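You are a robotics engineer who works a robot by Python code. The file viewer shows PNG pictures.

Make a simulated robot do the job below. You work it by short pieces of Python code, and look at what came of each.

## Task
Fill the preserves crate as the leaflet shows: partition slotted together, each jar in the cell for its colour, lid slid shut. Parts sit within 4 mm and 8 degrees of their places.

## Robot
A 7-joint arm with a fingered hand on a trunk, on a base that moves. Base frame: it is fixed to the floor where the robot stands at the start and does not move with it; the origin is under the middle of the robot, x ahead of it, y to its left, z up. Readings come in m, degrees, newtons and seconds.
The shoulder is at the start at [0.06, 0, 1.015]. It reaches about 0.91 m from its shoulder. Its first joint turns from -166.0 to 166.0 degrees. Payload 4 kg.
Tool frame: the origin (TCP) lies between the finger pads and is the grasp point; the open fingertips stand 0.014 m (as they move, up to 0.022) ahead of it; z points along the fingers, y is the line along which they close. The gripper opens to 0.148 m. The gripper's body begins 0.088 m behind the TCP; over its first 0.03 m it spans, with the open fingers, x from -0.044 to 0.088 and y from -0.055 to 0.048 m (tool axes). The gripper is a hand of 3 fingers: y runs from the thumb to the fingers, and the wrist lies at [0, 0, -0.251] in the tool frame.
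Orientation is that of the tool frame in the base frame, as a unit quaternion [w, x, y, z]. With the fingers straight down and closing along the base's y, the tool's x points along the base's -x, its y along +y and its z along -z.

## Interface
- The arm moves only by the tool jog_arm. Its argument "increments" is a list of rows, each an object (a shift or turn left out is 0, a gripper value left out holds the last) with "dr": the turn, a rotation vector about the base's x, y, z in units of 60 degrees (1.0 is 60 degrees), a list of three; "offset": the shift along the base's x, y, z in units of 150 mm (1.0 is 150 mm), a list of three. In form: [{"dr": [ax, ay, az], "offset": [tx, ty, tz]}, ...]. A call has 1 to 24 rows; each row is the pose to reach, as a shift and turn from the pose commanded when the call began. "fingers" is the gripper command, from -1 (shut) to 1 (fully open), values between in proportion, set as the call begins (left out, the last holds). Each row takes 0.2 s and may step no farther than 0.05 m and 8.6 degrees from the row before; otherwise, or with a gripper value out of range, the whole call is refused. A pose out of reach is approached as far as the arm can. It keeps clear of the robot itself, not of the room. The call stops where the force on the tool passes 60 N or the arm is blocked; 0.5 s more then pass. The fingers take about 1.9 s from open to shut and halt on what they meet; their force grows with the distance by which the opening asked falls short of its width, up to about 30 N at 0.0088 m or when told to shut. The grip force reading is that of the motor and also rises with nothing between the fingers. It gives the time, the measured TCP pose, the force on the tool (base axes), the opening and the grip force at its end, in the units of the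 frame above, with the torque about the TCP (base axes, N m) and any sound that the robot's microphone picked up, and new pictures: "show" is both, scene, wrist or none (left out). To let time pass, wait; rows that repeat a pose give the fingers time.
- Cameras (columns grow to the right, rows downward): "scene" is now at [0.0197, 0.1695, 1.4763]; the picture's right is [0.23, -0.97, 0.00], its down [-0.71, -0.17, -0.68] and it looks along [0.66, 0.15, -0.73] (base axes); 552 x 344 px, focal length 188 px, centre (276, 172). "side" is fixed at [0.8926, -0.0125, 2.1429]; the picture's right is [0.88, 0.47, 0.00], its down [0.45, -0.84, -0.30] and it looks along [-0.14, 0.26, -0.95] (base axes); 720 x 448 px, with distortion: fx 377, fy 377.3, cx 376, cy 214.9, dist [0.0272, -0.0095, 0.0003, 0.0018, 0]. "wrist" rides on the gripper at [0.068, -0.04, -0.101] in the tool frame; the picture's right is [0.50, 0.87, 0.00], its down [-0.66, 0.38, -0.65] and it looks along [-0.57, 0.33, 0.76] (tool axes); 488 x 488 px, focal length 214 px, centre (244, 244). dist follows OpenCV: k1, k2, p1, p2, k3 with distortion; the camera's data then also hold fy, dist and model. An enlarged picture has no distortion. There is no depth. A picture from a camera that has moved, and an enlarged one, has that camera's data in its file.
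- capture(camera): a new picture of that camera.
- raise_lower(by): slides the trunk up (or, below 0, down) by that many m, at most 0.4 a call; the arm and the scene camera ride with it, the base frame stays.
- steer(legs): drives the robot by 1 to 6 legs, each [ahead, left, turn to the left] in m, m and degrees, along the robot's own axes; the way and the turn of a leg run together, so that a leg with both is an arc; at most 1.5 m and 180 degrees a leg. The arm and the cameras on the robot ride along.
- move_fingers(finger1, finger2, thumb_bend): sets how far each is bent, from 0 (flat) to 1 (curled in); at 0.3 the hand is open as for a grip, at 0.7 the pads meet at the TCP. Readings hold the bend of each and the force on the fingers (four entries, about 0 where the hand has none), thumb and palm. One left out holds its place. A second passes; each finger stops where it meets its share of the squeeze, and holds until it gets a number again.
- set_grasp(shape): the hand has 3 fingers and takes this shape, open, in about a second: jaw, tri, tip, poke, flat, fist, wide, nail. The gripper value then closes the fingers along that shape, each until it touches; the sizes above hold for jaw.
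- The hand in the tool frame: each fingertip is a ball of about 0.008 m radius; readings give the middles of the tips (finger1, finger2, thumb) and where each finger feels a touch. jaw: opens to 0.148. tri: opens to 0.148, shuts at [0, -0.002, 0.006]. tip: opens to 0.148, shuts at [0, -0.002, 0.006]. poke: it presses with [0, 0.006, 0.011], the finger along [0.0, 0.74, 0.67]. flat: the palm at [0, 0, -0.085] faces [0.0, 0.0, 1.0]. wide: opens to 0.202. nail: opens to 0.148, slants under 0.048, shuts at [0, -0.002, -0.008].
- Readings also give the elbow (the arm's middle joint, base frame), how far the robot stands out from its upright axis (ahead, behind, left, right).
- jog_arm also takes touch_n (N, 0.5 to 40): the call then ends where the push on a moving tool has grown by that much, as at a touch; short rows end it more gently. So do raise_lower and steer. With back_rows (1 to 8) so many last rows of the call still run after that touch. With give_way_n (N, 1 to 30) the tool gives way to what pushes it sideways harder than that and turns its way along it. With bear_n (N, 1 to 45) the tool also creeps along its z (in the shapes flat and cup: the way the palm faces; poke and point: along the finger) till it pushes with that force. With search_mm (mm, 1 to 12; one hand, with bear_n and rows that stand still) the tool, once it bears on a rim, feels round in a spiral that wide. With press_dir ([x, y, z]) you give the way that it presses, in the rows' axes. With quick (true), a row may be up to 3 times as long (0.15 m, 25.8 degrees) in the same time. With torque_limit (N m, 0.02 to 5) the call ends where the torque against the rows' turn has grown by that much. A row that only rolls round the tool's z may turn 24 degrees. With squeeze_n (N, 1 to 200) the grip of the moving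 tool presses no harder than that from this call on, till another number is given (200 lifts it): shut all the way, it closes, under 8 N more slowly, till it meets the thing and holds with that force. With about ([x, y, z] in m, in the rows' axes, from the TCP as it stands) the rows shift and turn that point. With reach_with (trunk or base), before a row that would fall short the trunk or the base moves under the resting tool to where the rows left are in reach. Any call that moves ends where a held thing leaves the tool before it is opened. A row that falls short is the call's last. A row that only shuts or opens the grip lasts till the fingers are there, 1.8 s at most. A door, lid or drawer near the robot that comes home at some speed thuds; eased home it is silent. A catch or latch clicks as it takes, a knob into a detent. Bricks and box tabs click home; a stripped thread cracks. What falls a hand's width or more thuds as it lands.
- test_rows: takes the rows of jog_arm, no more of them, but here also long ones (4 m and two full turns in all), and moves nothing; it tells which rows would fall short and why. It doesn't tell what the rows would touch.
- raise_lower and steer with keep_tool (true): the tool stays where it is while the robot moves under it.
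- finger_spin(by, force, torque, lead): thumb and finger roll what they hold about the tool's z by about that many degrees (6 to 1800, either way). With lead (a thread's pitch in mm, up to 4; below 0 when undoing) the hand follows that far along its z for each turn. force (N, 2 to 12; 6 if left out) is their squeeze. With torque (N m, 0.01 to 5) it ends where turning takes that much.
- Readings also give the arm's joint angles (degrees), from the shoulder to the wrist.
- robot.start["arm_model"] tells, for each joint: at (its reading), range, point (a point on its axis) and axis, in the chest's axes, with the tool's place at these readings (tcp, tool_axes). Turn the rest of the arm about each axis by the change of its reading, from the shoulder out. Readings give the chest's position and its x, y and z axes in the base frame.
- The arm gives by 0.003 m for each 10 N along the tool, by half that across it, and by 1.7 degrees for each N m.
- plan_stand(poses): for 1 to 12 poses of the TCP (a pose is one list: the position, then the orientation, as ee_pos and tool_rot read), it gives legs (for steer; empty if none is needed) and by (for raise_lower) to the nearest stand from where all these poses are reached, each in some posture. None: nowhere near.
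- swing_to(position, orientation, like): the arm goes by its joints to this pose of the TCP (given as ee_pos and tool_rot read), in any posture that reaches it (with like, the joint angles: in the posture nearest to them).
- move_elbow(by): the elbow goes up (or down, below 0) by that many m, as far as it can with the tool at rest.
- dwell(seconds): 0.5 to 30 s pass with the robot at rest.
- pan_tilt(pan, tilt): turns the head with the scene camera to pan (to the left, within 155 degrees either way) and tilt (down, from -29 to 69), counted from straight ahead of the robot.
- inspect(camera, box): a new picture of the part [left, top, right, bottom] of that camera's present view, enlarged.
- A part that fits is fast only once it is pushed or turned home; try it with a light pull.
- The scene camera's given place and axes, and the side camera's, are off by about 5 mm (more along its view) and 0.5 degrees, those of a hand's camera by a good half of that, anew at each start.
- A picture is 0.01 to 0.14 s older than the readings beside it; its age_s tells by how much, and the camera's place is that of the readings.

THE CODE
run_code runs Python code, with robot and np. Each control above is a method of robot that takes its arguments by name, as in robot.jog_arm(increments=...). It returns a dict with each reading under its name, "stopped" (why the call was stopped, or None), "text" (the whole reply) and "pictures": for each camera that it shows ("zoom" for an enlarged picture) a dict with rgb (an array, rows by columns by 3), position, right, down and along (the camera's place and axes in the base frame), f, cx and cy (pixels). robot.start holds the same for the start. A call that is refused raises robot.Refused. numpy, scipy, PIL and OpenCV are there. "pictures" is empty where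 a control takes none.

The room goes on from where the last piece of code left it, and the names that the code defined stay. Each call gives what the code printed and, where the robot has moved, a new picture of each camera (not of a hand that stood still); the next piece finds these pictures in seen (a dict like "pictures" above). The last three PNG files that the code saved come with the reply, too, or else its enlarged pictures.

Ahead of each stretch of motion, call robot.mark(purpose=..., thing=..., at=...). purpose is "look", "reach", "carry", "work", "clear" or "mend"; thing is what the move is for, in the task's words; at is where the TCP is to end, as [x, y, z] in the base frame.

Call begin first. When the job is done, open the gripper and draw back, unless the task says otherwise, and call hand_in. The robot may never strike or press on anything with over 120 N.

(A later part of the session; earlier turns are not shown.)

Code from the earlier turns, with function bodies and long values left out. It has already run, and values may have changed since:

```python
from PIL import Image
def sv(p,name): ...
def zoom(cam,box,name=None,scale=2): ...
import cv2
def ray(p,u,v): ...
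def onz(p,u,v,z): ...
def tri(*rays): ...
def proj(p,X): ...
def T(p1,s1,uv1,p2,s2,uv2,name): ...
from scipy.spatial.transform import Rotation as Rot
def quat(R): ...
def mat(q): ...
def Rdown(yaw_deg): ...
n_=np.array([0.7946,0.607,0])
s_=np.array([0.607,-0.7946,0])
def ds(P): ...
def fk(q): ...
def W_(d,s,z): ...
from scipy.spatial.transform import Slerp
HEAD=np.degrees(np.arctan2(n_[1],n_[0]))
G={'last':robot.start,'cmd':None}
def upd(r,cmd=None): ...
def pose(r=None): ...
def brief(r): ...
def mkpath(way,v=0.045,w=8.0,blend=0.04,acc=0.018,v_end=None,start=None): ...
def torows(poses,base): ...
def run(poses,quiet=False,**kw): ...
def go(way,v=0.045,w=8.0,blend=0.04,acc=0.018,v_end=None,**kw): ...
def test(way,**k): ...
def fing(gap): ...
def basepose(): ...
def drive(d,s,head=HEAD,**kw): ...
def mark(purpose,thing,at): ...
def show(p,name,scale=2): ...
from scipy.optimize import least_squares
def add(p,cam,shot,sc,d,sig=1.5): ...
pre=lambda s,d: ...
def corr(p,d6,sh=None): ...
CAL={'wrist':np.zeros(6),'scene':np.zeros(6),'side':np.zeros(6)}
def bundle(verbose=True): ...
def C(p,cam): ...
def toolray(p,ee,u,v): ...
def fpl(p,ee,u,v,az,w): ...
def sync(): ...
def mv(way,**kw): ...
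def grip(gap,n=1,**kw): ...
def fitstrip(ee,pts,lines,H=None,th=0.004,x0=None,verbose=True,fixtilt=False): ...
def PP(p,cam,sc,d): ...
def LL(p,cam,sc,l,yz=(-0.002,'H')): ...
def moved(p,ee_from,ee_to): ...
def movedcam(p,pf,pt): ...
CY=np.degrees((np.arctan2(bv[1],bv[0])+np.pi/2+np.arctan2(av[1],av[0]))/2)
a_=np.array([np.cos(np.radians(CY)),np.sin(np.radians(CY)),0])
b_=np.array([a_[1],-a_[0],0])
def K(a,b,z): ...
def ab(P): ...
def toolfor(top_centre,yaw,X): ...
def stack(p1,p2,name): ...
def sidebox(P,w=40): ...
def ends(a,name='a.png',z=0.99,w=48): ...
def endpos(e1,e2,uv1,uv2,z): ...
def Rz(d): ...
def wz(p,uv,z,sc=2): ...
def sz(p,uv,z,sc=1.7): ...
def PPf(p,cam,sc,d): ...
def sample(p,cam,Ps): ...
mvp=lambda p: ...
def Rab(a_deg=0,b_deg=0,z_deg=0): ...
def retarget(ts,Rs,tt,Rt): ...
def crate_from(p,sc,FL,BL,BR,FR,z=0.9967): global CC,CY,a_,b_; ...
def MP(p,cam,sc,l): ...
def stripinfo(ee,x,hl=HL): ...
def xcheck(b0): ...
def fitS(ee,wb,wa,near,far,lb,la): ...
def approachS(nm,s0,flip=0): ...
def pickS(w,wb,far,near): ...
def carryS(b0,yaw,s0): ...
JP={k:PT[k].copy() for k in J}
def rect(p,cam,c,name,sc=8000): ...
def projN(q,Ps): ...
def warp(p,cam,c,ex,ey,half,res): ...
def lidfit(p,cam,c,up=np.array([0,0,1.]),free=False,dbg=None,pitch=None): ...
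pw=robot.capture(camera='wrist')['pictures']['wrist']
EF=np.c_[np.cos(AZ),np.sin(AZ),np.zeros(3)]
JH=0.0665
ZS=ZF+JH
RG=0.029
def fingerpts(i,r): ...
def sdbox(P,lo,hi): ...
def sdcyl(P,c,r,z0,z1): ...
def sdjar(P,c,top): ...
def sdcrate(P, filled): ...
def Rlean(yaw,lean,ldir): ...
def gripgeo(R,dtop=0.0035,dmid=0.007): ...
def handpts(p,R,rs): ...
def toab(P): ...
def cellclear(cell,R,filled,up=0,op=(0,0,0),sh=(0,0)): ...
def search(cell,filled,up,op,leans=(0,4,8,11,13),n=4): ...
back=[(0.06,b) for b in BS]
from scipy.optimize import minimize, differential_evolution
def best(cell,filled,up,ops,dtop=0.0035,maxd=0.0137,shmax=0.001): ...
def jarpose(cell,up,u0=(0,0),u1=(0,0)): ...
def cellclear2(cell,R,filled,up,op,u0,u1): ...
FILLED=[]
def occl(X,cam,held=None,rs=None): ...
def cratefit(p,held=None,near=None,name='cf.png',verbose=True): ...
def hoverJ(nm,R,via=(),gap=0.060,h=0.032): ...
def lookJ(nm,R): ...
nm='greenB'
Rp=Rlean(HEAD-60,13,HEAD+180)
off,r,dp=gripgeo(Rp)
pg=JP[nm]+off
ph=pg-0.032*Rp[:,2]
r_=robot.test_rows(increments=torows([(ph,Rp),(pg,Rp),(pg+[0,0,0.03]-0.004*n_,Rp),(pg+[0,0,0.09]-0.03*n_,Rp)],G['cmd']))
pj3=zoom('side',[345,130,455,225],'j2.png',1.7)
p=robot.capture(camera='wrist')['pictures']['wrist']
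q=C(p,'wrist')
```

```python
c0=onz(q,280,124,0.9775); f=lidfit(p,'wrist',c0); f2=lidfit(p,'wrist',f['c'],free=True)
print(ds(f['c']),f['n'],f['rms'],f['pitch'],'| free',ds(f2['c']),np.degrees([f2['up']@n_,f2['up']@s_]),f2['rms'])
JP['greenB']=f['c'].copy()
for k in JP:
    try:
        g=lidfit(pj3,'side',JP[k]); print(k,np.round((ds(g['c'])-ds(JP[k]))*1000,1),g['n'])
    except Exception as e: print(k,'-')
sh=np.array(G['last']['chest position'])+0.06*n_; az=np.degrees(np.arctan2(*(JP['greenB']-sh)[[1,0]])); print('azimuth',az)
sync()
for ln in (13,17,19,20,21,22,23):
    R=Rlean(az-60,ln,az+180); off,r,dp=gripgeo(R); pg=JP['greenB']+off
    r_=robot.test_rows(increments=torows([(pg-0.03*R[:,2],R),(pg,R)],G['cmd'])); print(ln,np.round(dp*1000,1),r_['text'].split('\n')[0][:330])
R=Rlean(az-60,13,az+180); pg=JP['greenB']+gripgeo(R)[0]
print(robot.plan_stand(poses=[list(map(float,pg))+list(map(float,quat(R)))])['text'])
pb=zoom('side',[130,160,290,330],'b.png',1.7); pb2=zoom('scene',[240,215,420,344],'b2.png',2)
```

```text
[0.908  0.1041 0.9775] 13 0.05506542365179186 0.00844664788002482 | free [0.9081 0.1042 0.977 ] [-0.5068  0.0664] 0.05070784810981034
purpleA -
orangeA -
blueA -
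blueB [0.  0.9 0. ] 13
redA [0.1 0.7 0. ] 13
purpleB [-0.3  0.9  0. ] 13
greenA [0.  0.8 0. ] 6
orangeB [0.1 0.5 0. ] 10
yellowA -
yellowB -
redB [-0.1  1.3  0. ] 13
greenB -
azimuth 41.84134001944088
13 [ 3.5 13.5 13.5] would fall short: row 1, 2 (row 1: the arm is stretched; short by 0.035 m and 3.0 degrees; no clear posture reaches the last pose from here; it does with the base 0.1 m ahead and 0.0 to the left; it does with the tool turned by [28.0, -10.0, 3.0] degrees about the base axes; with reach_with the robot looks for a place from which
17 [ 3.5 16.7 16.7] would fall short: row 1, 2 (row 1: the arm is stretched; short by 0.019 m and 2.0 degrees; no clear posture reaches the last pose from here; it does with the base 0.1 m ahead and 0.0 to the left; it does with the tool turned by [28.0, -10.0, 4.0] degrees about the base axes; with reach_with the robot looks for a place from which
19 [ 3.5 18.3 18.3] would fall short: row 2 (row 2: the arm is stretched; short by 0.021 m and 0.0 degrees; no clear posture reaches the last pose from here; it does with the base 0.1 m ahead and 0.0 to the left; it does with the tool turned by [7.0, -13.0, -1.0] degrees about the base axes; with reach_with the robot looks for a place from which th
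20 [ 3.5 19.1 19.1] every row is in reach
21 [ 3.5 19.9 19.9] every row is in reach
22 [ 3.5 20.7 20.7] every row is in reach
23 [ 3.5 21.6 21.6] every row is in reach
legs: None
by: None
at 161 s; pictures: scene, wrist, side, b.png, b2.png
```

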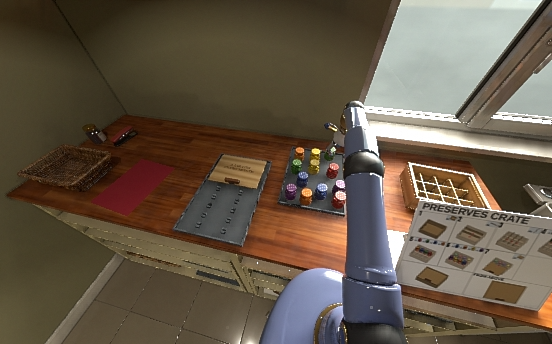

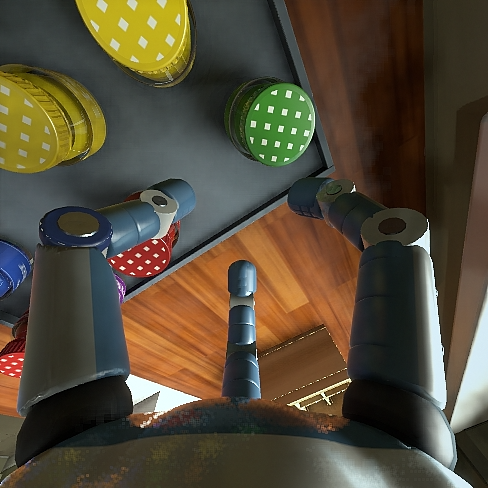

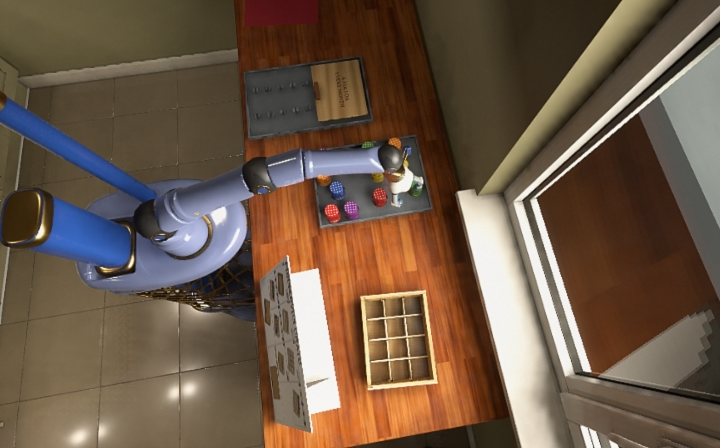

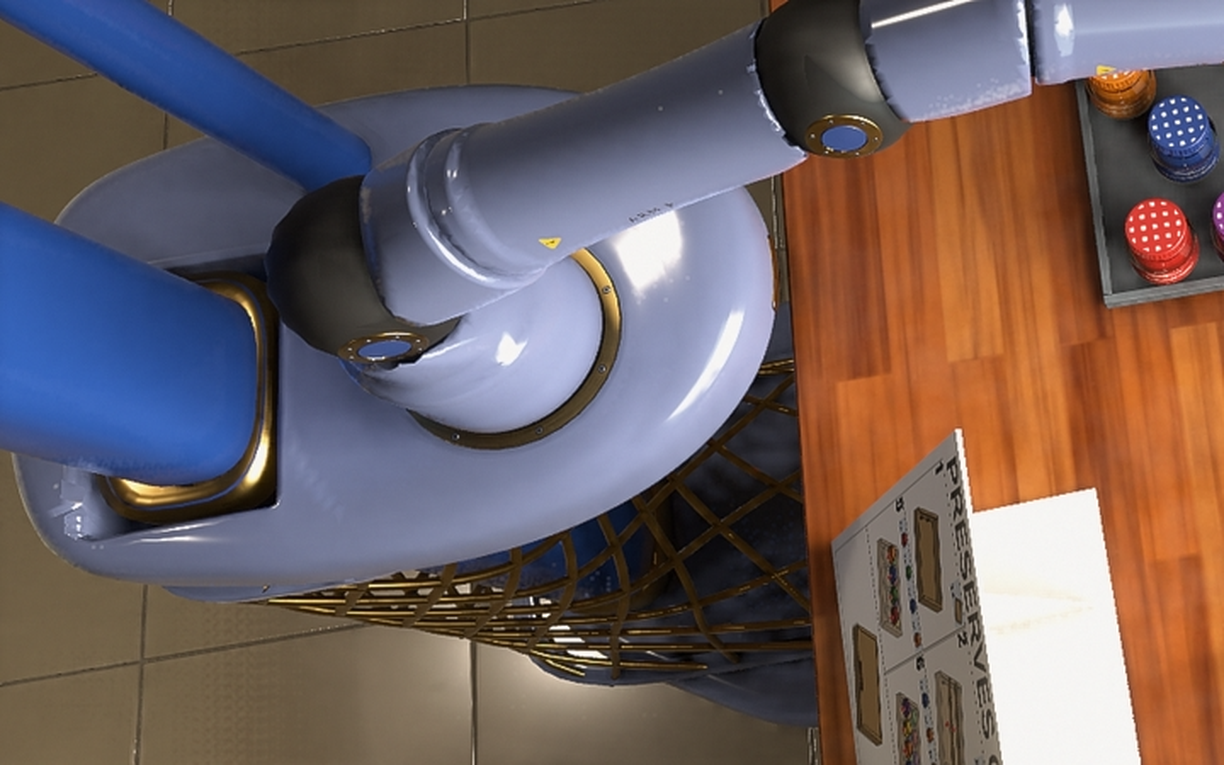

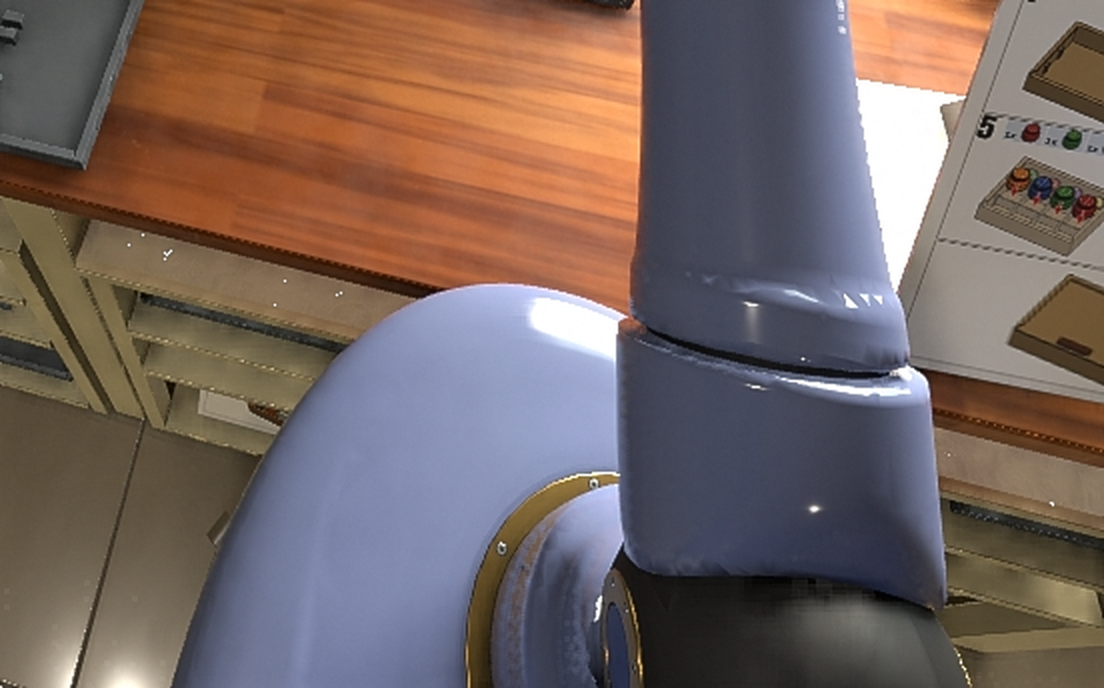

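```python
ON=set(JP)
def pickclear(nm,R,r,hs=(0,0.008,0.016,0.024,0.035),dtop=0.0035):
    off=gripgeo(R,dtop)[0]; o=[];s=[]
    for h in hs:
        P,rad=handpts(JP[nm]+off-h*R[:,2],R,[r]*3)
        o.append(np.min([sdjar(P,JP[k],0.9777)-rad for k in ON if k!=nm]+[np.ones(P.shape[:2])],axis=(0,2))); s.append((sdjar(P,JP[nm],0.9777)-rad).min(1))
    return np.round(np.min(o,0)*1000,1),np.round(np.min(s,0)*1000,1)
for dy in (-10,0,10,20):
  for dl in (0,0.5,1):
    R=Rlean(az-60+dy,21,az+180+dy*dl); print(dy,dl,np.round(gripgeo(R)[2]*1000,1),pickclear('greenB',R,0.038))
# last move as commanded
st=(W_(0.7607,0.2503,1.0356),Rdown(-54.1)); J0=W_(0.8696,0.1361,0.978); ph0=J0+gripgeo(Rp)[0]-0.032*Rp[:,2]
for pp,RR in mkpath([(ph0-0.03*n_+0.02*s_+[0,0,0.015],Rp),(ph0,Rp)],v=0.04,w=8,acc=0.014,blend=0.05,start=st):
    P,rad=handpts(pp,RR,[0.038]*3); print(ds(pp),np.round((sdjar(P,J0,0.978)-rad).min(1)*1000,1))
```

```text
-10 0 [ 3.5 21.3 18. ] (array([72.5, 51.3,  1.5]), array([4.1, 2.7, 3.4]))
-10 0.5 [ 3.5 20.7 19. ] (array([71.8, 50.9, -0. ]), array([4. , 2.9, 3.3]))
-10 1 [ 3.5 19.9 19.9] (array([71.1, 50.8, -1.3]), array([4. , 3.1, 3.1]))
0 0 [ 3.5 19.9 19.9] (array([67.5, 61.2,  4. ]), array([4. , 3.1, 3.1]))
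0 0.5 [ 3.5 19.9 19.9] (array([67.5, 61.2,  4. ]), array([4. , 3.1, 3.1]))
0 1 [ 3.5 19.9 19.9] (array([67.5, 61.2,  4. ]), array([4. , 3.1, 3.1]))
10 0 [ 3.5 18.  21.3] (array([62. , 70.7,  9.9]), array([4.1, 3.4, 2.7]))
10 0.5 [ 3.5 19.  20.7] (array([62.5, 71. , 10.8]), array([4. , 3.3, 2.9]))
10 1 [ 3.5 19.9 19.9] (array([62.9, 71.5, 11.8]), array([4. , 3.1, 3.1]))
20 0 [ 3.5 15.7 22.2] (array([56.1, 79. , 16.1]), array([4.4, 3.9, 2.2]))
20 0.5 [ 3.5 18.  21.3] (array([57.2, 79.7, 16.9]), array([4.1, 3.4, 2.7]))
20 1 [ 3.5 19.9 19.9] (array([57.5, 81. , 17.8]), array([4. , 3.1, 3.1]))
[0.7655 0.2436 1.0345] [124.5 163.6 106.7]
[0.7755 0.2303 1.0323] [106.4 147.5  93.9]
[0.7896 0.2113 1.0291] [ 81.6 124.1  76.7]
[0.8038 0.1923 1.0259] [ 59.2 100.4  61.2]
[0.818  0.1734 1.0227] [42.2 76.6 48.1]
[0.8345 0.1546 1.0176] [34.  50.9 35.3]
[0.8517 0.1422 1.0094] [25.8 28.8 22.3]
[0.8609 0.1361 1.0048] [22.3 17.6 17.6]
at 161 s; pictures: none, as the robot has not moved
```

```python
Rp=Rlean(az-60+5,21.2,az+180+5); off=gripgeo(Rp,0.004)[0]; pg=JP[nm]+off; ph=pg-0.036*Rp[:,2]
sync()
for pp,RR in mkpath([(ph,Rp)],v=0.018,w=4,acc=0.009):
    P,rad=handpts(pp,RR,[0.038]*3); print(ds(pp),np.round(np.min([(sdjar(P,JP[k],0.978)-rad).min(1) for k in ON],0)*1000,1))
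r_=robot.test_rows(increments=torows([(ph,Rp),(pg,Rp)],G['cmd'])); print(r_['text'][:200])
mark('reach','green jar',pg)
mv([(ph,Rp)],v=0.018,w=4,acc=0.009)
f,f2=lookJ(nm,Rp)
```

```text
[0.8627 0.1306 1.005 ] [22.4 47.8 36.1]
[0.8714 0.1237 1.004 ] [22.4 45.8 29.3]
[0.88   0.1169 1.0029] [22.8 34.1 23.5]
[0.8887 0.11   1.0019] [23.1 22.7 18.9]
[0.893  0.1065 1.0014] [23.3 17.2 17.2]
every row is in reach
fingertips at the last pose, as now bent (base frame): [[0.812, 0.494, 0.976], [0.8, 0.432, 0.955], [0.752, 0.478, 0.956]]
t 162.9 stop None | p [0.7776 0.4569 1.0016] ds [0.8952 0.109  1.0016] yaw -14.95 zax [ 0.2468  0.2707 -0.9305] | F [-0.8, 0.7, -0.2] T [0.0, 0.01, -0.01] gap 0.0607 grip 0.1 
   q [-6.3, 65.7, -10.3, 35.4, 13.6, 58.3, 49.5] elbow ds [0.4779 0.1341 1.2569] base [0.1797, -0.0668, 37.4] chestz 1.1533
lid flat: shift ds mm [2.8 1.4 0. ] n 13 rms 0.07 pitch 0.00857
lid free: shift ds mm [2.5 0.7 1.5] up ds [-0.46 -0.03] rms 0.06
tips [[0.0334, 0.0192, 0.0057], [-0.0343, 0.0189, 0.006], [-0.0009, -0.0371, 0.0064]]
at 163 s; pictures: scene, wrist, side, w.png
```

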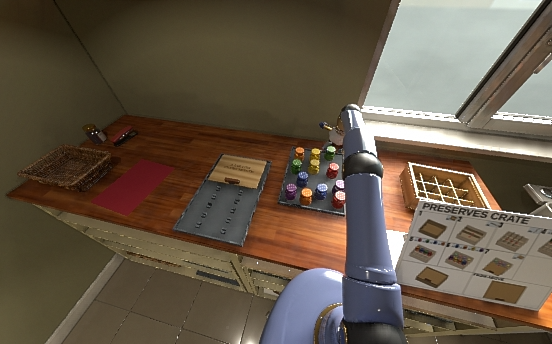

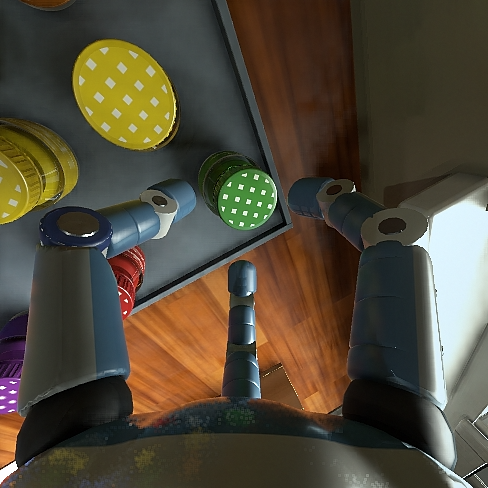

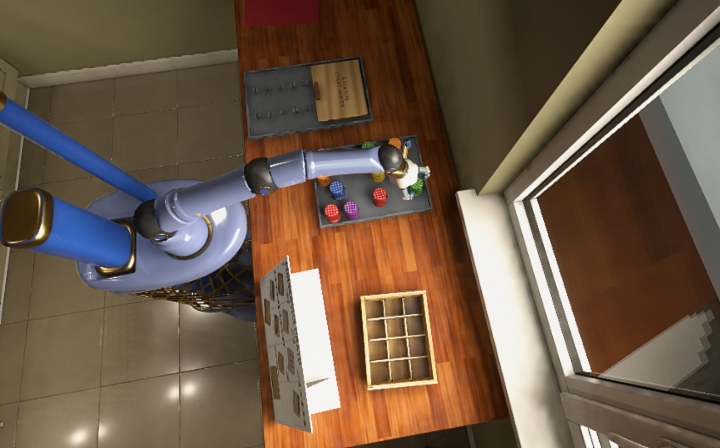

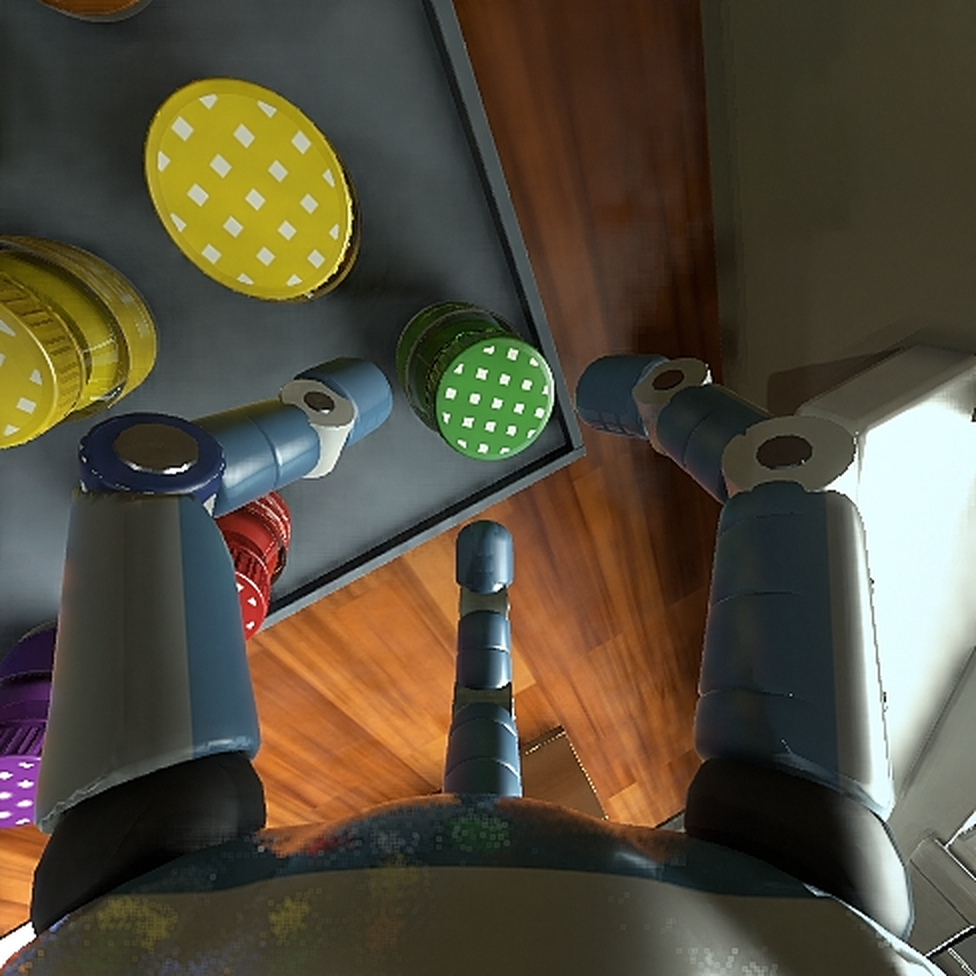

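```python
def inhand(nm=None,guess=None,name='w.png'):
    p=robot.capture(camera='wrist')['pictures']['wrist']; P,R=pose()
    c0=P+R@G['jc']; u0=R@G['ju']
    f=lidfit(p,'wrist',c0,up=u0,free=True); f=lidfit(p,'wrist',f['c'],up=f['up'],free=True)
    jc,ju=R.T@(f['c']-P),R.T@f['up']
    print('lid in tool',np.round(jc*1000,1),'moved',np.round((jc-G['jc'])*1000,1),'turned %.1f'%np.degrees(np.arccos(np.clip(ju@G['ju'],-1,1))),'| tilt (a,b)',np.round(np.degrees([f['up']@a_,f['up']@b_]),1),'n',f['n'],'rms %.2f'%f['rms'])
    tips=np.array(G['last']['fingertips']); d=tips-jc; dep=-(d@ju); print('   tip depth',np.round(dep*1000,1),'radius',np.round(np.linalg.norm(d+dep[:,None]*ju,axis=1)*1000,1),'ff',G['last']['finger forces'],'F',G['last']['force'])
    G['jc'],G['ju']=jc,ju; G['pw']=p
    if name: show(p,name,2)
    return p,f
def downJ(c,R,dtop=0.0038,sq=10):
    off=gripgeo(R,dtop)[0]; pg=c+off
    r=mv([(pg,R)],v=0.005,acc=0.005,touch_n=4)
    G['jc'],G['ju']=R.T@(-off),R.T@np.array([0,0,1.])
    return r
c=(f['c']+f2['c'])/2
r=downJ(c,Rp,0.0042)
p,fh=inhand()
```

```text
t 165.6 stop None | p [0.7879 0.4677 0.9685] ds [0.91   0.1066 0.9685] yaw -14.95 zax [ 0.2422  0.2644 -0.9335] | F [0.2, -0.3, 0.1] T [-0.03, 0.06, 0.01] gap 0.0607 grip 0.1 
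   q [-4.8, 80.4, -12.8, 11.9, 15.6, 67.2, 52.3] elbow ds [0.4963 0.1409 1.1801] base [0.1797, -0.0668, 37.4] chestz 1.1585
lid in tool [  2.8  -0.7 -10. ] moved [-2.  -3.5 -1.6] turned 0.3 | tilt (a,b) [ 0.1 -0.1] n 13 rms 0.05
   tip depth [ 1.6 23.2 22.9] radius [39.7 38.5 32.9] ff [0.0, 0.0, 0.0, 0.0, 0.1, 0.0] F [0.2, -0.3, 0.1]
at 166 s; pictures: scene, wrist, side, w.png
```

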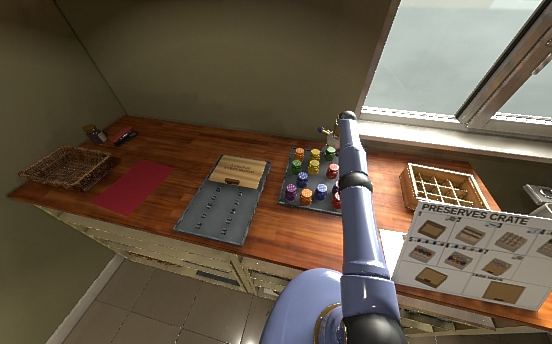

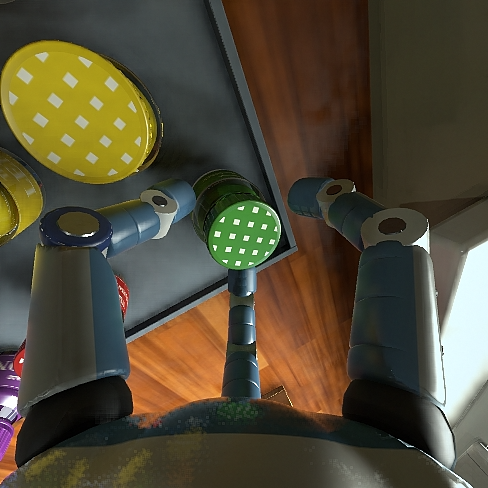

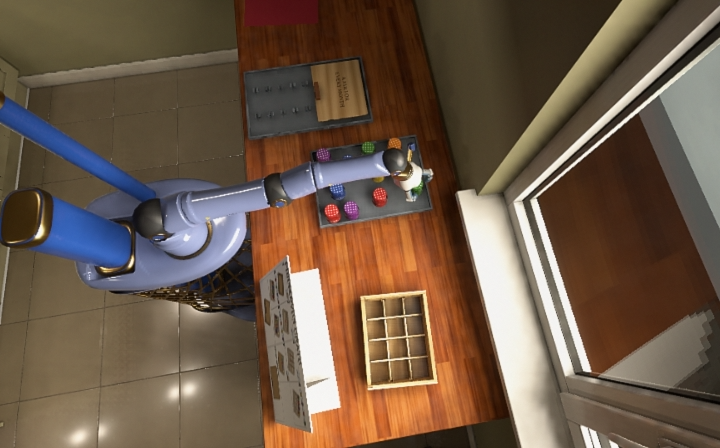

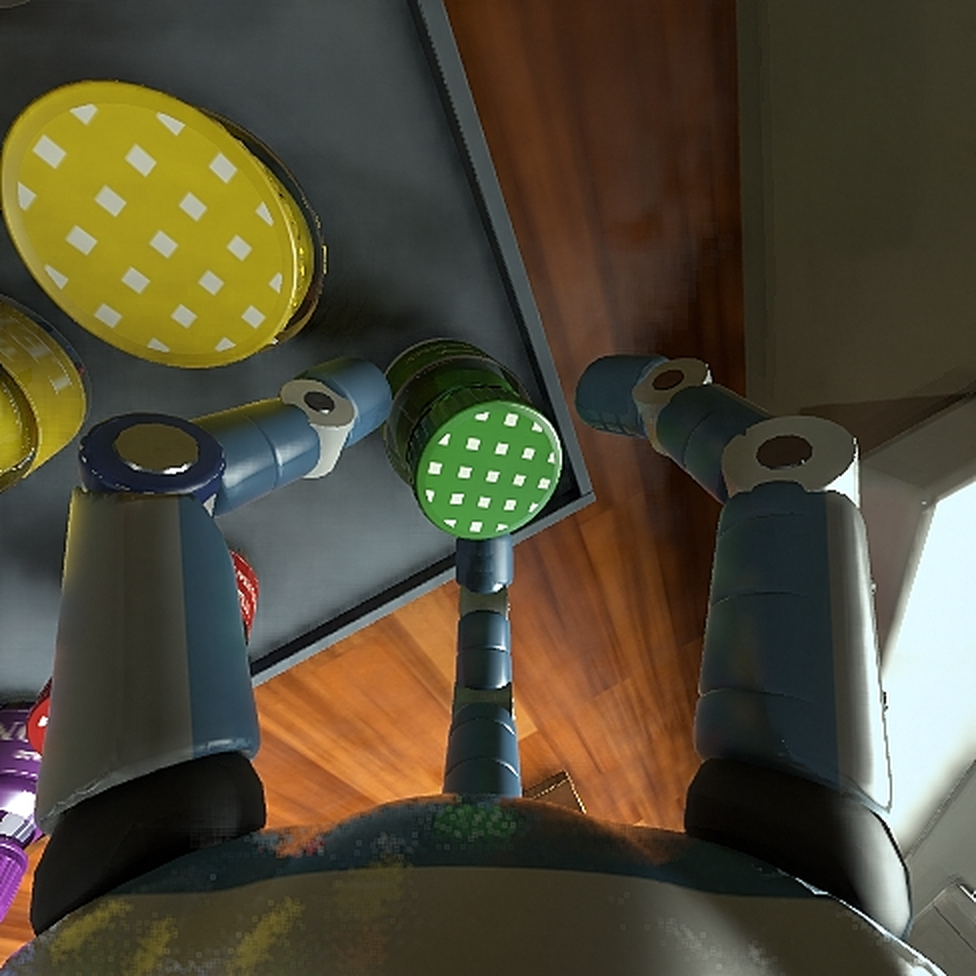

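```python
r1=robot.capture(camera='wrist'); p=r1['pictures']['wrist']; P,R=pose()
print(R.T@(np.array(p['position'])-P), R.T@np.array(p['along']), R.T@np.array(p['right']))
q=C(p,'wrist'); print(R.T@(np.array(q['position'])-P), R.T@np.array(q['along']), R.T@np.array(q['right']))
print(r1.keys()); print(CAL['wrist'])
v=cv2.resize(np.asarray(p['rgb']).astype(np.uint8),None,fx=3,fy=3,interpolation=cv2.INTER_CUBIC)
for t in G['last']['fingertips']:
    X=P+R@np.array(t); d=X-q['position']; d/=np.linalg.norm(d); e1=np.cross(d,[0,0,1.]); e1/=np.linalg.norm(e1); e2=np.cross(d,e1)
    th=np.linspace(0,2*np.pi,40)[:,None]
    for u in projN(q,X+0.0083*(np.cos(th)*e1+np.sin(th)*e2))*3-.5: cv2.circle(v,(int(round(u[0])),int(round(u[1]))),1,(255,0,0),-1)
Image.fromarray(v[450:1000,400:1100]).resize((1400,1100),Image.LANCZOS).save('w.png')
```

```text
[ 0.0694 -0.0419 -0.1036] [-0.5662  0.3284  0.756 ] [ 0.5012  0.8654 -0.0005]
[ 0.0685 -0.04   -0.1032] [-0.5679  0.3267  0.7554] [0.5011 0.8654 0.0024]
dict_keys(['stopped', 'text', 'taken', 'pictures'])
[ 0.0011  0.001   0.0014 -0.0009 -0.0023 -0.0018]
at 166 s; pictures: w.png
```

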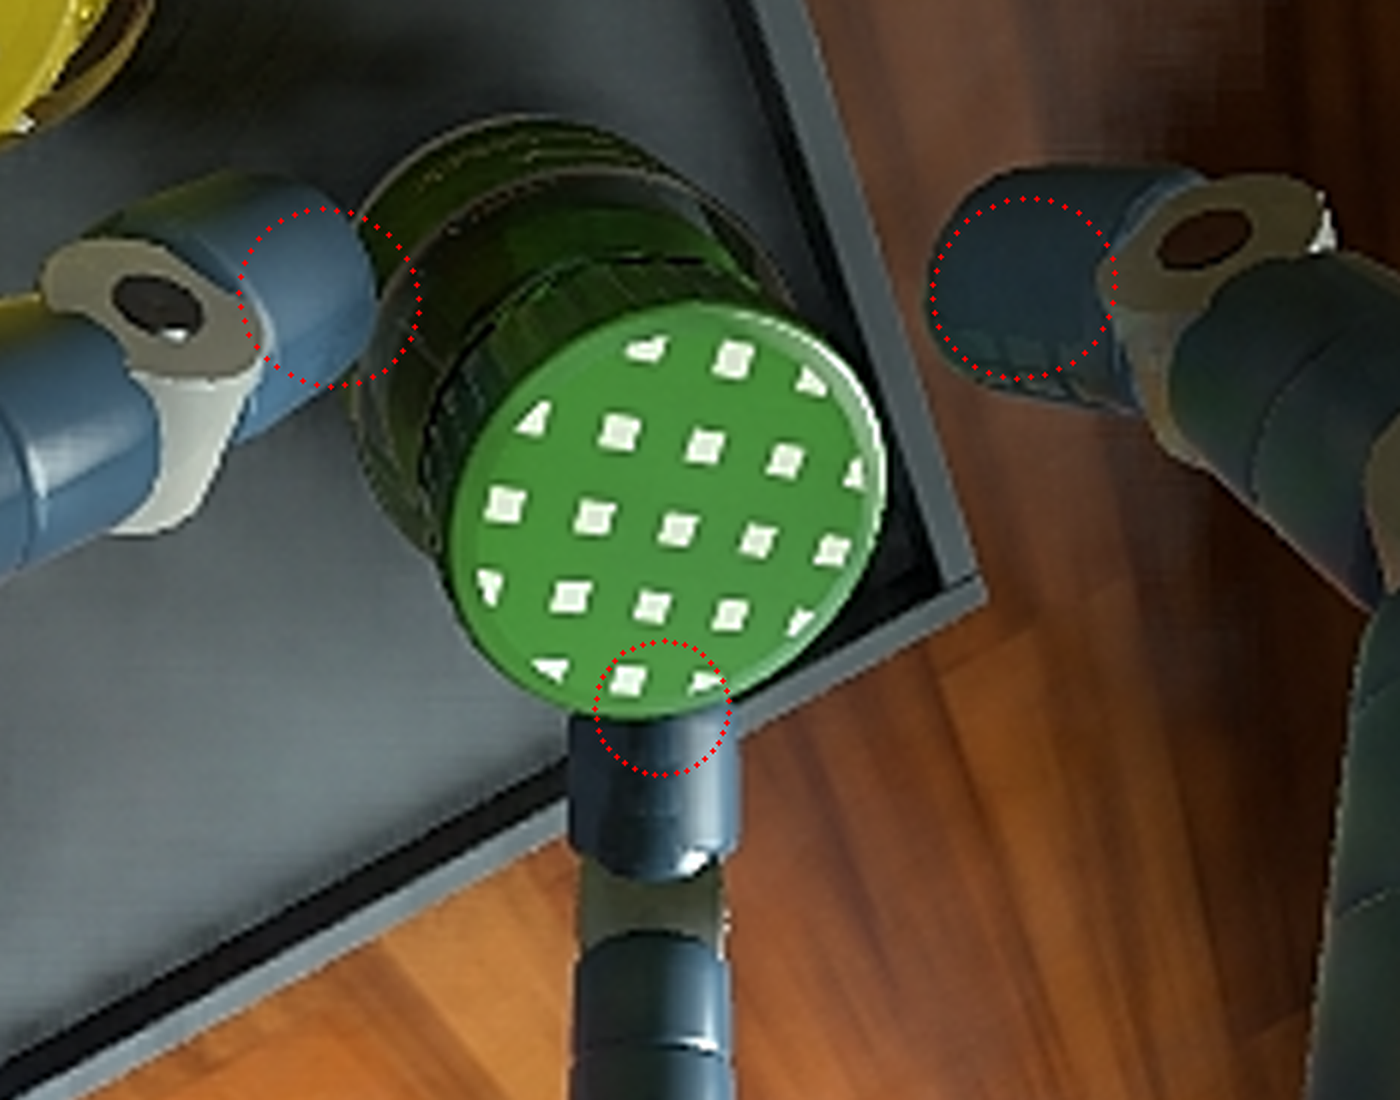

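```python
def camtool(p,P,R):
    B=np.c_[p['right'],p['down'],p['along']]; return R.T@(np.array(p['position'])-P),R.T@B
R1=mat([-0.005, 0.826, 0.552, 0.113]); print(R1.T@(np.array([0.7329,0.4797,1.1133])-[0.7636,0.4146,1.0055]), R1.T@np.array([0.2274,-0.5426,-0.8086]))
R0=mat([-0.024, 0.95, 0.311, -0.006]); print(camtool(pw,np.array([0.981,-0.041,1.0367]),R0))
print(camtool(p,*pose()))
st=robot.start; print(camtool(st['pictures']['wrist'],np.array(st['ee_pos']),mat(st['tool_rot'])) if 'wrist' in st['pictures'] else None)
P,R=pose()
try: print(fk(G['last']['joint angles']))
except Exception as e: print(e)
print(P,G['last']['chest position'])
```

```text
[ 0.0688 -0.0409 -0.1019] [-0.5668  0.3253  0.7569]
(array([ 0.0698, -0.0381, -0.102 ]), array([[ 0.4994, -0.6544, -0.5676],
       [ 0.8664,  0.3782,  0.3262],
       [ 0.0012, -0.6547,  0.7559]]))
(array([ 0.0694, -0.0419, -0.1036]), array([[ 0.5012, -0.6543, -0.5662],
       [ 0.8654,  0.3787,  0.3284],
       [-0.0005, -0.6546,  0.756 ]]))
(array([ 0.0684, -0.0394, -0.1005]), array([[ 0.4999, -0.6542, -0.5676],
       [ 0.8661,  0.3782,  0.3267],
       [ 0.0009, -0.6549,  0.7557]]))
(array([ 0.8097,  0.0561, -0.1887]), array([[ 0.7176,  0.6004,  0.3529],
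       [ 0.6225, -0.7802,  0.0613],
       [ 0.3121,  0.1757, -0.9337]]), array([[ 0.06  ,  0.    , -0.1617],
       [ 0.06  ,  0.    ,  0.0002],
       [ 0.1592,  0.0083,  0.0171],
       [ 0.3973,  0.0202,  0.0212],
       [ 0.5016,  0.0322,  0.0532],
       [ 0.7213,  0.0406,  0.0454],
       [ 0.7459,  0.0449, -0.02  ]]))
[0.7879 0.4677 0.9685] [0.1767, -0.0672, 1.1585]
at 166 s; pictures: none, as the robot has not moved
```

```python
RIGp=np.array([0.0682,-0.0394,-0.101]); u_,_,vt_=np.linalg.svd(np.array([[0.5,-0.6543,-0.5674],[0.866,0.3778,0.3276],[0,-0.6551,0.7555]])); RIGB=u_@vt_
def cap():
    p=dict(robot.capture(camera='wrist')['pictures']['wrist']); P,R=pose()
    p['given']=np.array(p['position']); p['position']=P+R@RIGp; p['right'],p['down'],p['along']=(R@RIGB).T; return p
def inhand(name='w.png'):
    p=cap(); P,R=pose()
    c0=P+R@G['jc']; u0=R@G['ju']
    f=lidfit(p,'wrist',c0,up=u0,free=True); f=lidfit(p,'wrist',f['c'],up=f['up'],free=True)
    jc,ju=R.T@(f['c']-P),R.T@f['up']
    print('lid in tool',np.round(jc*1000,1),'moved',np.round((jc-G['jc'])*1000,1),'turned %.1f'%np.degrees(np.arccos(np.clip(ju@G['ju'],-1,1))),'| tilt (a,b)',np.round(np.degrees([f['up']@a_,f['up']@b_]),1),'n',f['n'],'rms %.2f'%f['rms'],'ds',ds(f['c']))
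    tips=np.array(G['last']['fingertips']); d=tips-jc; dep=-(d@ju); print('   tip depth',np.round(dep*1000,1),'radius',np.round(np.linalg.norm(d+dep[:,None]*ju,axis=1)*1000,1),'ff',G['last']['finger forces'],'F',G['last']['force'])
    G['jc'],G['ju']=jc,ju; G['pw']=p
    if name: show(p,name,2)
    return p,f
def contact_pred():
    o=[]
    for i in range(3):
        rs=np.linspace(0.045,0.015,301); T=rs[:,None]*EF[i]+[0,0,0.006]-G['jc']; dep=-(T@G['ju']); rad=np.linalg.norm(T+dep[:,None]*G['ju'],axis=1); k=np.argmin(abs(rad-RG)); o.append((rs[k],dep[k]))
    o=np.array(o); print('   at contact: r',np.round(o[:,0]*1000,1),'depth',np.round(o[:,1]*1000,1)); return o
p,fh=inhand(None); o=contact_pred()
if o[0,1]>0.0033:
    grip(0,3,squeeze_n=10); p,fh=inhand()
```

```text
lid in tool [ 1.5  1.6 -7.5] moved [-1.3  2.4  2.5] turned 0.1 | tilt (a,b) [ 0.1 -0. ] n 13 rms 0.05 ds [0.9094 0.1074 0.9763]
   tip depth [-0.8 20.8 20.5] radius [38.7 36.5 35.7] ff [0.0, 0.0, 0.0, 0.0, 0.1, 0.0] F [0.2, -0.3, 0.1]
   at contact: r [28.  31.5 30. ] depth [ 3.3 19.2 18.6]
at 166 s; pictures: none, as the robot has not moved
```

```python
grip(0,3,squeeze_n=10); p,fh=inhand(); print(G['last']['touch'],G['last']['bend'])
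```

```text
t 167.4 stop None | p [0.7866 0.4685 0.9676] ds [0.9094 0.1052 0.9676] yaw -14.95 zax [ 0.2422  0.2644 -0.9335] | F [0.2, -0.3, -0.5] T [0.01, 0.03, -0.01] gap 0.0408 grip 9.8 
   q [-4.8, 80.4, -12.8, 11.9, 15.5, 67.2, 52.3] elbow ds [0.4962 0.141  1.1774] base [0.1796, -0.0668, 37.4] chestz 1.1585
   tips [[0.0226, 0.0134, 0.0051], [-0.0246, 0.0127, 0.005], [0.0, -0.0273, 0.0048]] ff [8.4, 8.0, 0.0, 0.0, 7.2, 0.1]
lid in tool [ 0.6  1.3 -8.6] moved [-0.9 -0.4 -1.1] turned 1.1 | tilt (a,b) [-0.8  0.6] n 13 rms 0.06 ds [0.9076 0.1063 0.976 ]
   tip depth [ 4.2 18.2 17.7] radius [28.3 24.9 26.1] ff [8.4, 8.0, 0.0, 0.0, 7.2, 0.1] F [0.2, -0.3, -0.5]
[[0.0191, 0.0097, 0.0029], [-0.0213, 0.0111, 0.0046], [0.0011, -0.022, 0.0015]] [0.6, 0.6, 0.59]
at 167 s; pictures: scene, wrist, side, w.png
```

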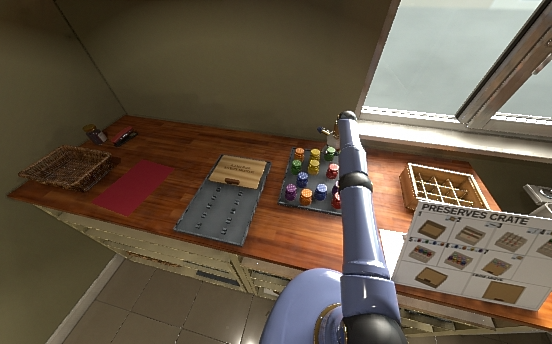

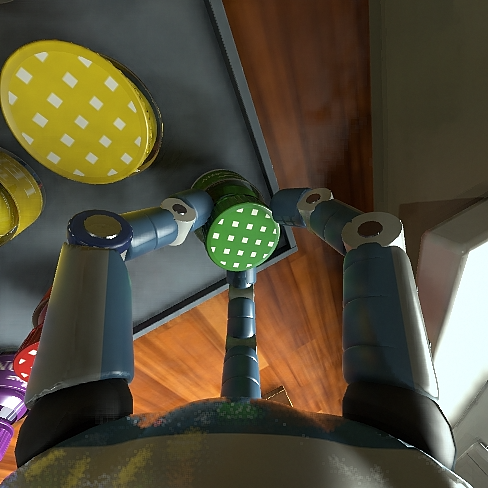

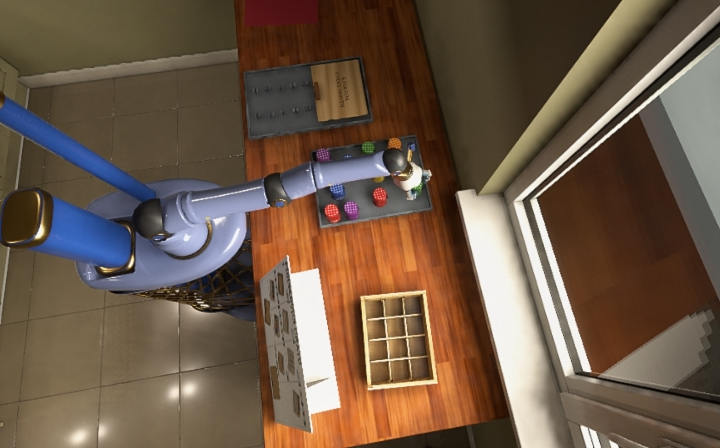

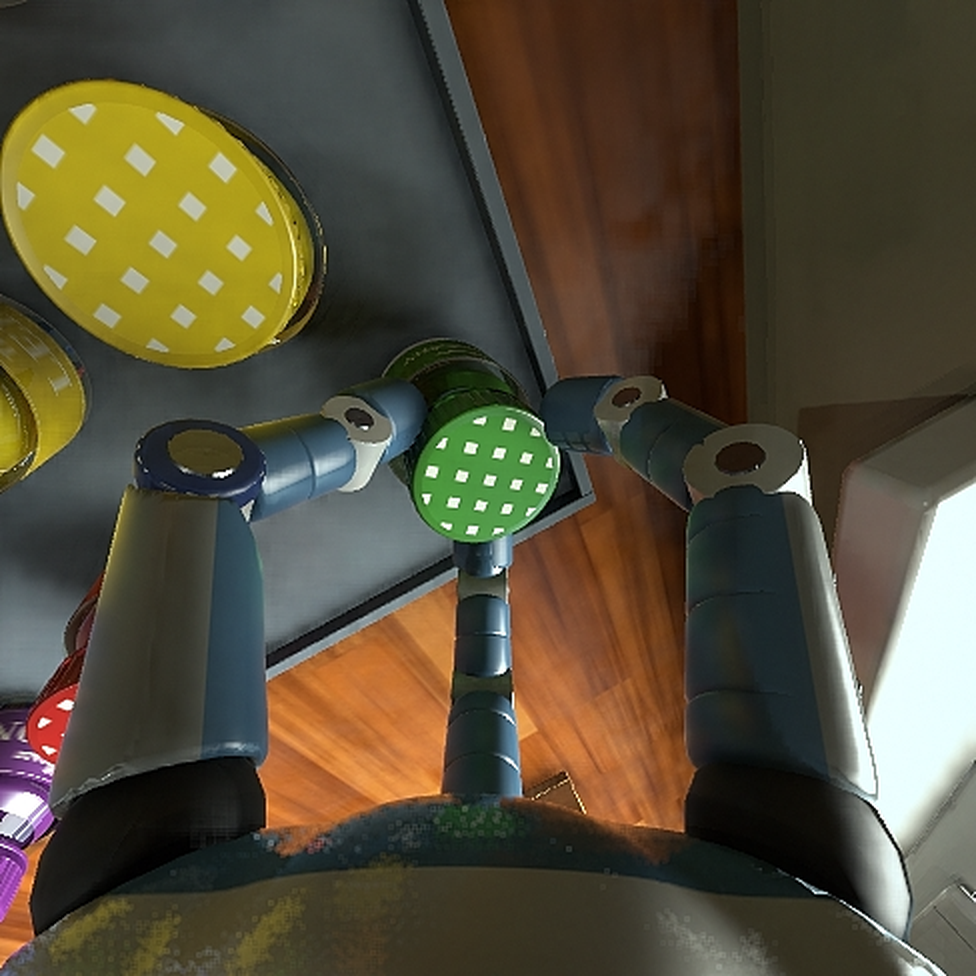

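```python
def rot2(u,v):
    c=np.cross(u,v); return Rot.from_rotvec(c/(np.linalg.norm(c)+1e-12)*np.arccos(np.clip(u@v,-1,1))).as_matrix()
def upright(yaw):
    """tool orientation with the held jar upright and the given tool yaw"""
    R=Rdown(yaw); return rot2(R@G['ju'],np.array([0,0,1.]))@R
def tiprs(): return np.array([np.array(t[:2])@EF[i,:2] for i,t in enumerate(G['last']['fingertips'])])
def r_for(rad):
    o=[]
    for i in range(3):
        rs=np.linspace(0.05,0.015,351); T=rs[:,None]*EF[i]+[0,0,0.006]-G['jc']; dep=-(T@G['ju']); o.append(rs[np.argmin(abs(np.linalg.norm(T+dep[:,None]*G['ju'],axis=1)-rad))])
    return np.array(o)
def toolat(cell,yaw,up,u0=(0,0),u1=(0,0)):
    if up>0.036: L,D=K(cell[0]+u0[0],cell[1]+u0[1],ZS+up),np.eye(3)
    else: L,D=jarpose(cell,up,u0,u1)
    R=D@upright(yaw); return L-R@G['jc'],R
def clr(cell,yaw,up,u0,u1,rs):
    P,rad=handpts(*toolat(cell,yaw,up,u0,u1),rs); return (sdcrate(toab(P),FILLED)-rad).min(1)
def plancell(cell,yaw0,opens,ups=(0,0.003,0.006,0.009,0.012),m=0.0011,span=20,rad=0.0325):
    rs=np.where(opens,r_for(rad),tiprs()); out={}
    for up in ups:
        f=lambda x:-clr(cell,x[0],up,x[1:3]/1000,x[3:5]/1000,rs).min()*1000+0.15*np.abs(x[1:]).sum()+0.005*abs(x[0]-yaw0)
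        s=differential_evolution(f,[(yaw0-span,yaw0+span)]+[(-m*1e3,m*1e3)]*4,seed=1,maxiter=25,popsize=8,tol=1e-3,polish=False); x=s.x
        print('up %.0f yaw %.1f'%(up*1000,x[0]),'u0',np.round(x[1:3],1),'u1',np.round(x[3:],1),'clear',np.round(clr(cell,x[0],up,x[1:3]/1000,x[3:5]/1000,rs)*1000,1)); out[round(up*1000)]=(x[0],up,x[1:3]/1000,x[3:5]/1000)
    return out
def armsim(poses,base=None,q=None):
    """rough joints along the poses; least room of the arm over the leaflet's top edge"""
    l=G['last']; ch=np.array(l['chest position']); A=np.array(l['chest axes']).T
    if base is not None: ch=W_(base[0],base[1],1.154); A=Rz(HEAD)
    q=np.array(q if q is not None else l['joint angles'],float); worst=9; ext=0
    E=np.linspace(W_(0.503,0.322,1.168),W_(0.522,0.74,1.168),40)
    for P,R in poses:
        Pt,Rt=A.T@(P-ch),A.T@R; q0_=q.copy()
        def fn(x):
            p_,R_,_=fk(x); return np.r_[(p_-Pt)*1000,Rot.from_matrix(R_@Rt.T).as_rotvec()*200,(x-q0_)*0.02,x[2]*0.005]
        q=least_squares(fn,q,max_nfev=30).x; pts=fk(q)[2]@A.T+ch
        S=np.vstack([np.linspace(pts[1],pts[3],12),np.linspace(pts[3],pts[5],12)])
        worst=min(worst,np.linalg.norm(S[:,None]-E,axis=-1).min()); ext=max(ext,np.linalg.norm(pts[5]-pts[1]))
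    print('arm axis to leaflet edge %.3f, stretch %.3f, q'%(worst,ext),np.round(q)); return q
PL=plancell(back[0],CY-15,(False,True,True))
```

```text
up 0 yaw 15.6 u0 [ 0. -0.] u1 [-0.6  0.4] clear [-3.6 -3.7 -3.7]
up 3 yaw 15.5 u0 [ 0.6 -0.3] u1 [-1.1  1.1] clear [-1.2 -1.2 -1.2]
up 6 yaw 15.9 u0 [ 1.  -1.1] u1 [-1.1  1.1] clear [0.3 1.2 1.5]
up 9 yaw 15.8 u0 [ 1.1 -1.1] u1 [-1.1  1. ] clear [1.1 4.  4.4]
up 12 yaw 15.8 u0 [ 1. -1.] u1 [-1.1  1.1] clear [2.  6.9 7.3]
at 167 s; pictures: none, as the robot has not moved
```

```python
def baseds(): return ds(list(G['last']['robot x, y, heading'][:2])+[0])
def jarclear(poses,skip=None):
    o=[]
    for P,R in poses:
        L=P+R@G['jc']; u=R@G['ju']; S=np.linspace(L,L-u*JH,12); th=np.linspace(0,2*np.pi,24)[:,None]; ring=np.cos(th)*a_+np.sin(th)*b_
        S=(S[:,None]+0.026*ring).reshape(-1,3)
        o.append(min([sdjar(S,JP[k],0.9777).min() for k in ON if k!=skip]+[1]))
    return np.round(np.array(o)*1000)
cell=back[0]; yaw=15.8; bt=(0.10,0.35)
Pc,Rc=toolat(cell,yaw,0.115); b0=baseds(); Pc0=Pc-(bt[0]-b0[0])*n_-(bt[1]-b0[1])*s_
P,R=pose(); sync()
way=[(P+[0,0,0.03]-0.008*n_,R),(P+[0,0,0.095]-0.04*n_+0.01*s_,Slerp([0,1],Rot.from_matrix([R,Rc]))(0.2).as_matrix()),(Pc0,Rc)]
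ps=mkpath(way,v=0.035,acc=0.009,v_end=0.014,blend=0.03); print(jarclear(ps,nm)); q1=armsim(ps)
armsim([(Pc,Rc),toolat(cell,yaw,0.05),toolat(cell,*PL[6])],base=bt,q=q1)
r_=robot.test_rows(increments=torows(ps,G['cmd'])); print(r_['text'][:200])
if 'every row' in r_['text']:
    mark('carry','green jar',toolat(cell,*PL[6])[0])
    mv(way,v=0.035,acc=0.009,v_end=0.014,blend=0.03); ON.discard(nm); p,fh=inhand()
```

```text
[ 32.  30.  30.  39.  44.  50.  65.  88. 114. 137. 149.]
arm axis to leaflet edge 0.052, stretch 0.662, q [18. 80. -5. -9. 22. 97.  8.]
arm axis to leaflet edge 0.023, stretch 0.651, q [ 20. 100.  -2. -30.  23.  96.   7.]
every row is in reach
fingertips at the last pose, as now bent (base frame): [[0.847, 0.288, 1.093], [0.861, 0.245, 1.079], [0.816, 0.257, 1.079]]
t 170.1 stop None | p [0.8409 0.2615 1.0867] ds [0.8269 0.3026 1.0867] yaw 14.19 zax [ 0.09    0.3343 -0.9381] | F [0.1, 0.0, -1.4] T [0.0, -0.01, 0.01] gap 0.041 grip 9.6 
   q [18.2, 58.0, 0.4, 34.7, 16.7, 76.1, 1.2] elbow ds [0.4495 0.2572 1.304 ] base [0.1796, -0.0668, 37.4] chestz 1.1538
lid in tool [ 1.   1.3 -8.5] moved [0.4 0.1 0. ] turned 0.6 | tilt (a,b) [0.4 0.1] n 12 rms 0.05 ds [0.8261 0.3041 1.0952]
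   tip depth [ 4.1 18.2 18.1] radius [28.  25.2 25.9] ff [8.3, 8.5, 0.0, 0.0, 7.1, 0.1] F [0.1, 0.0, -1.4]
at 170 s; pictures: scene, wrist, side, w.png
```

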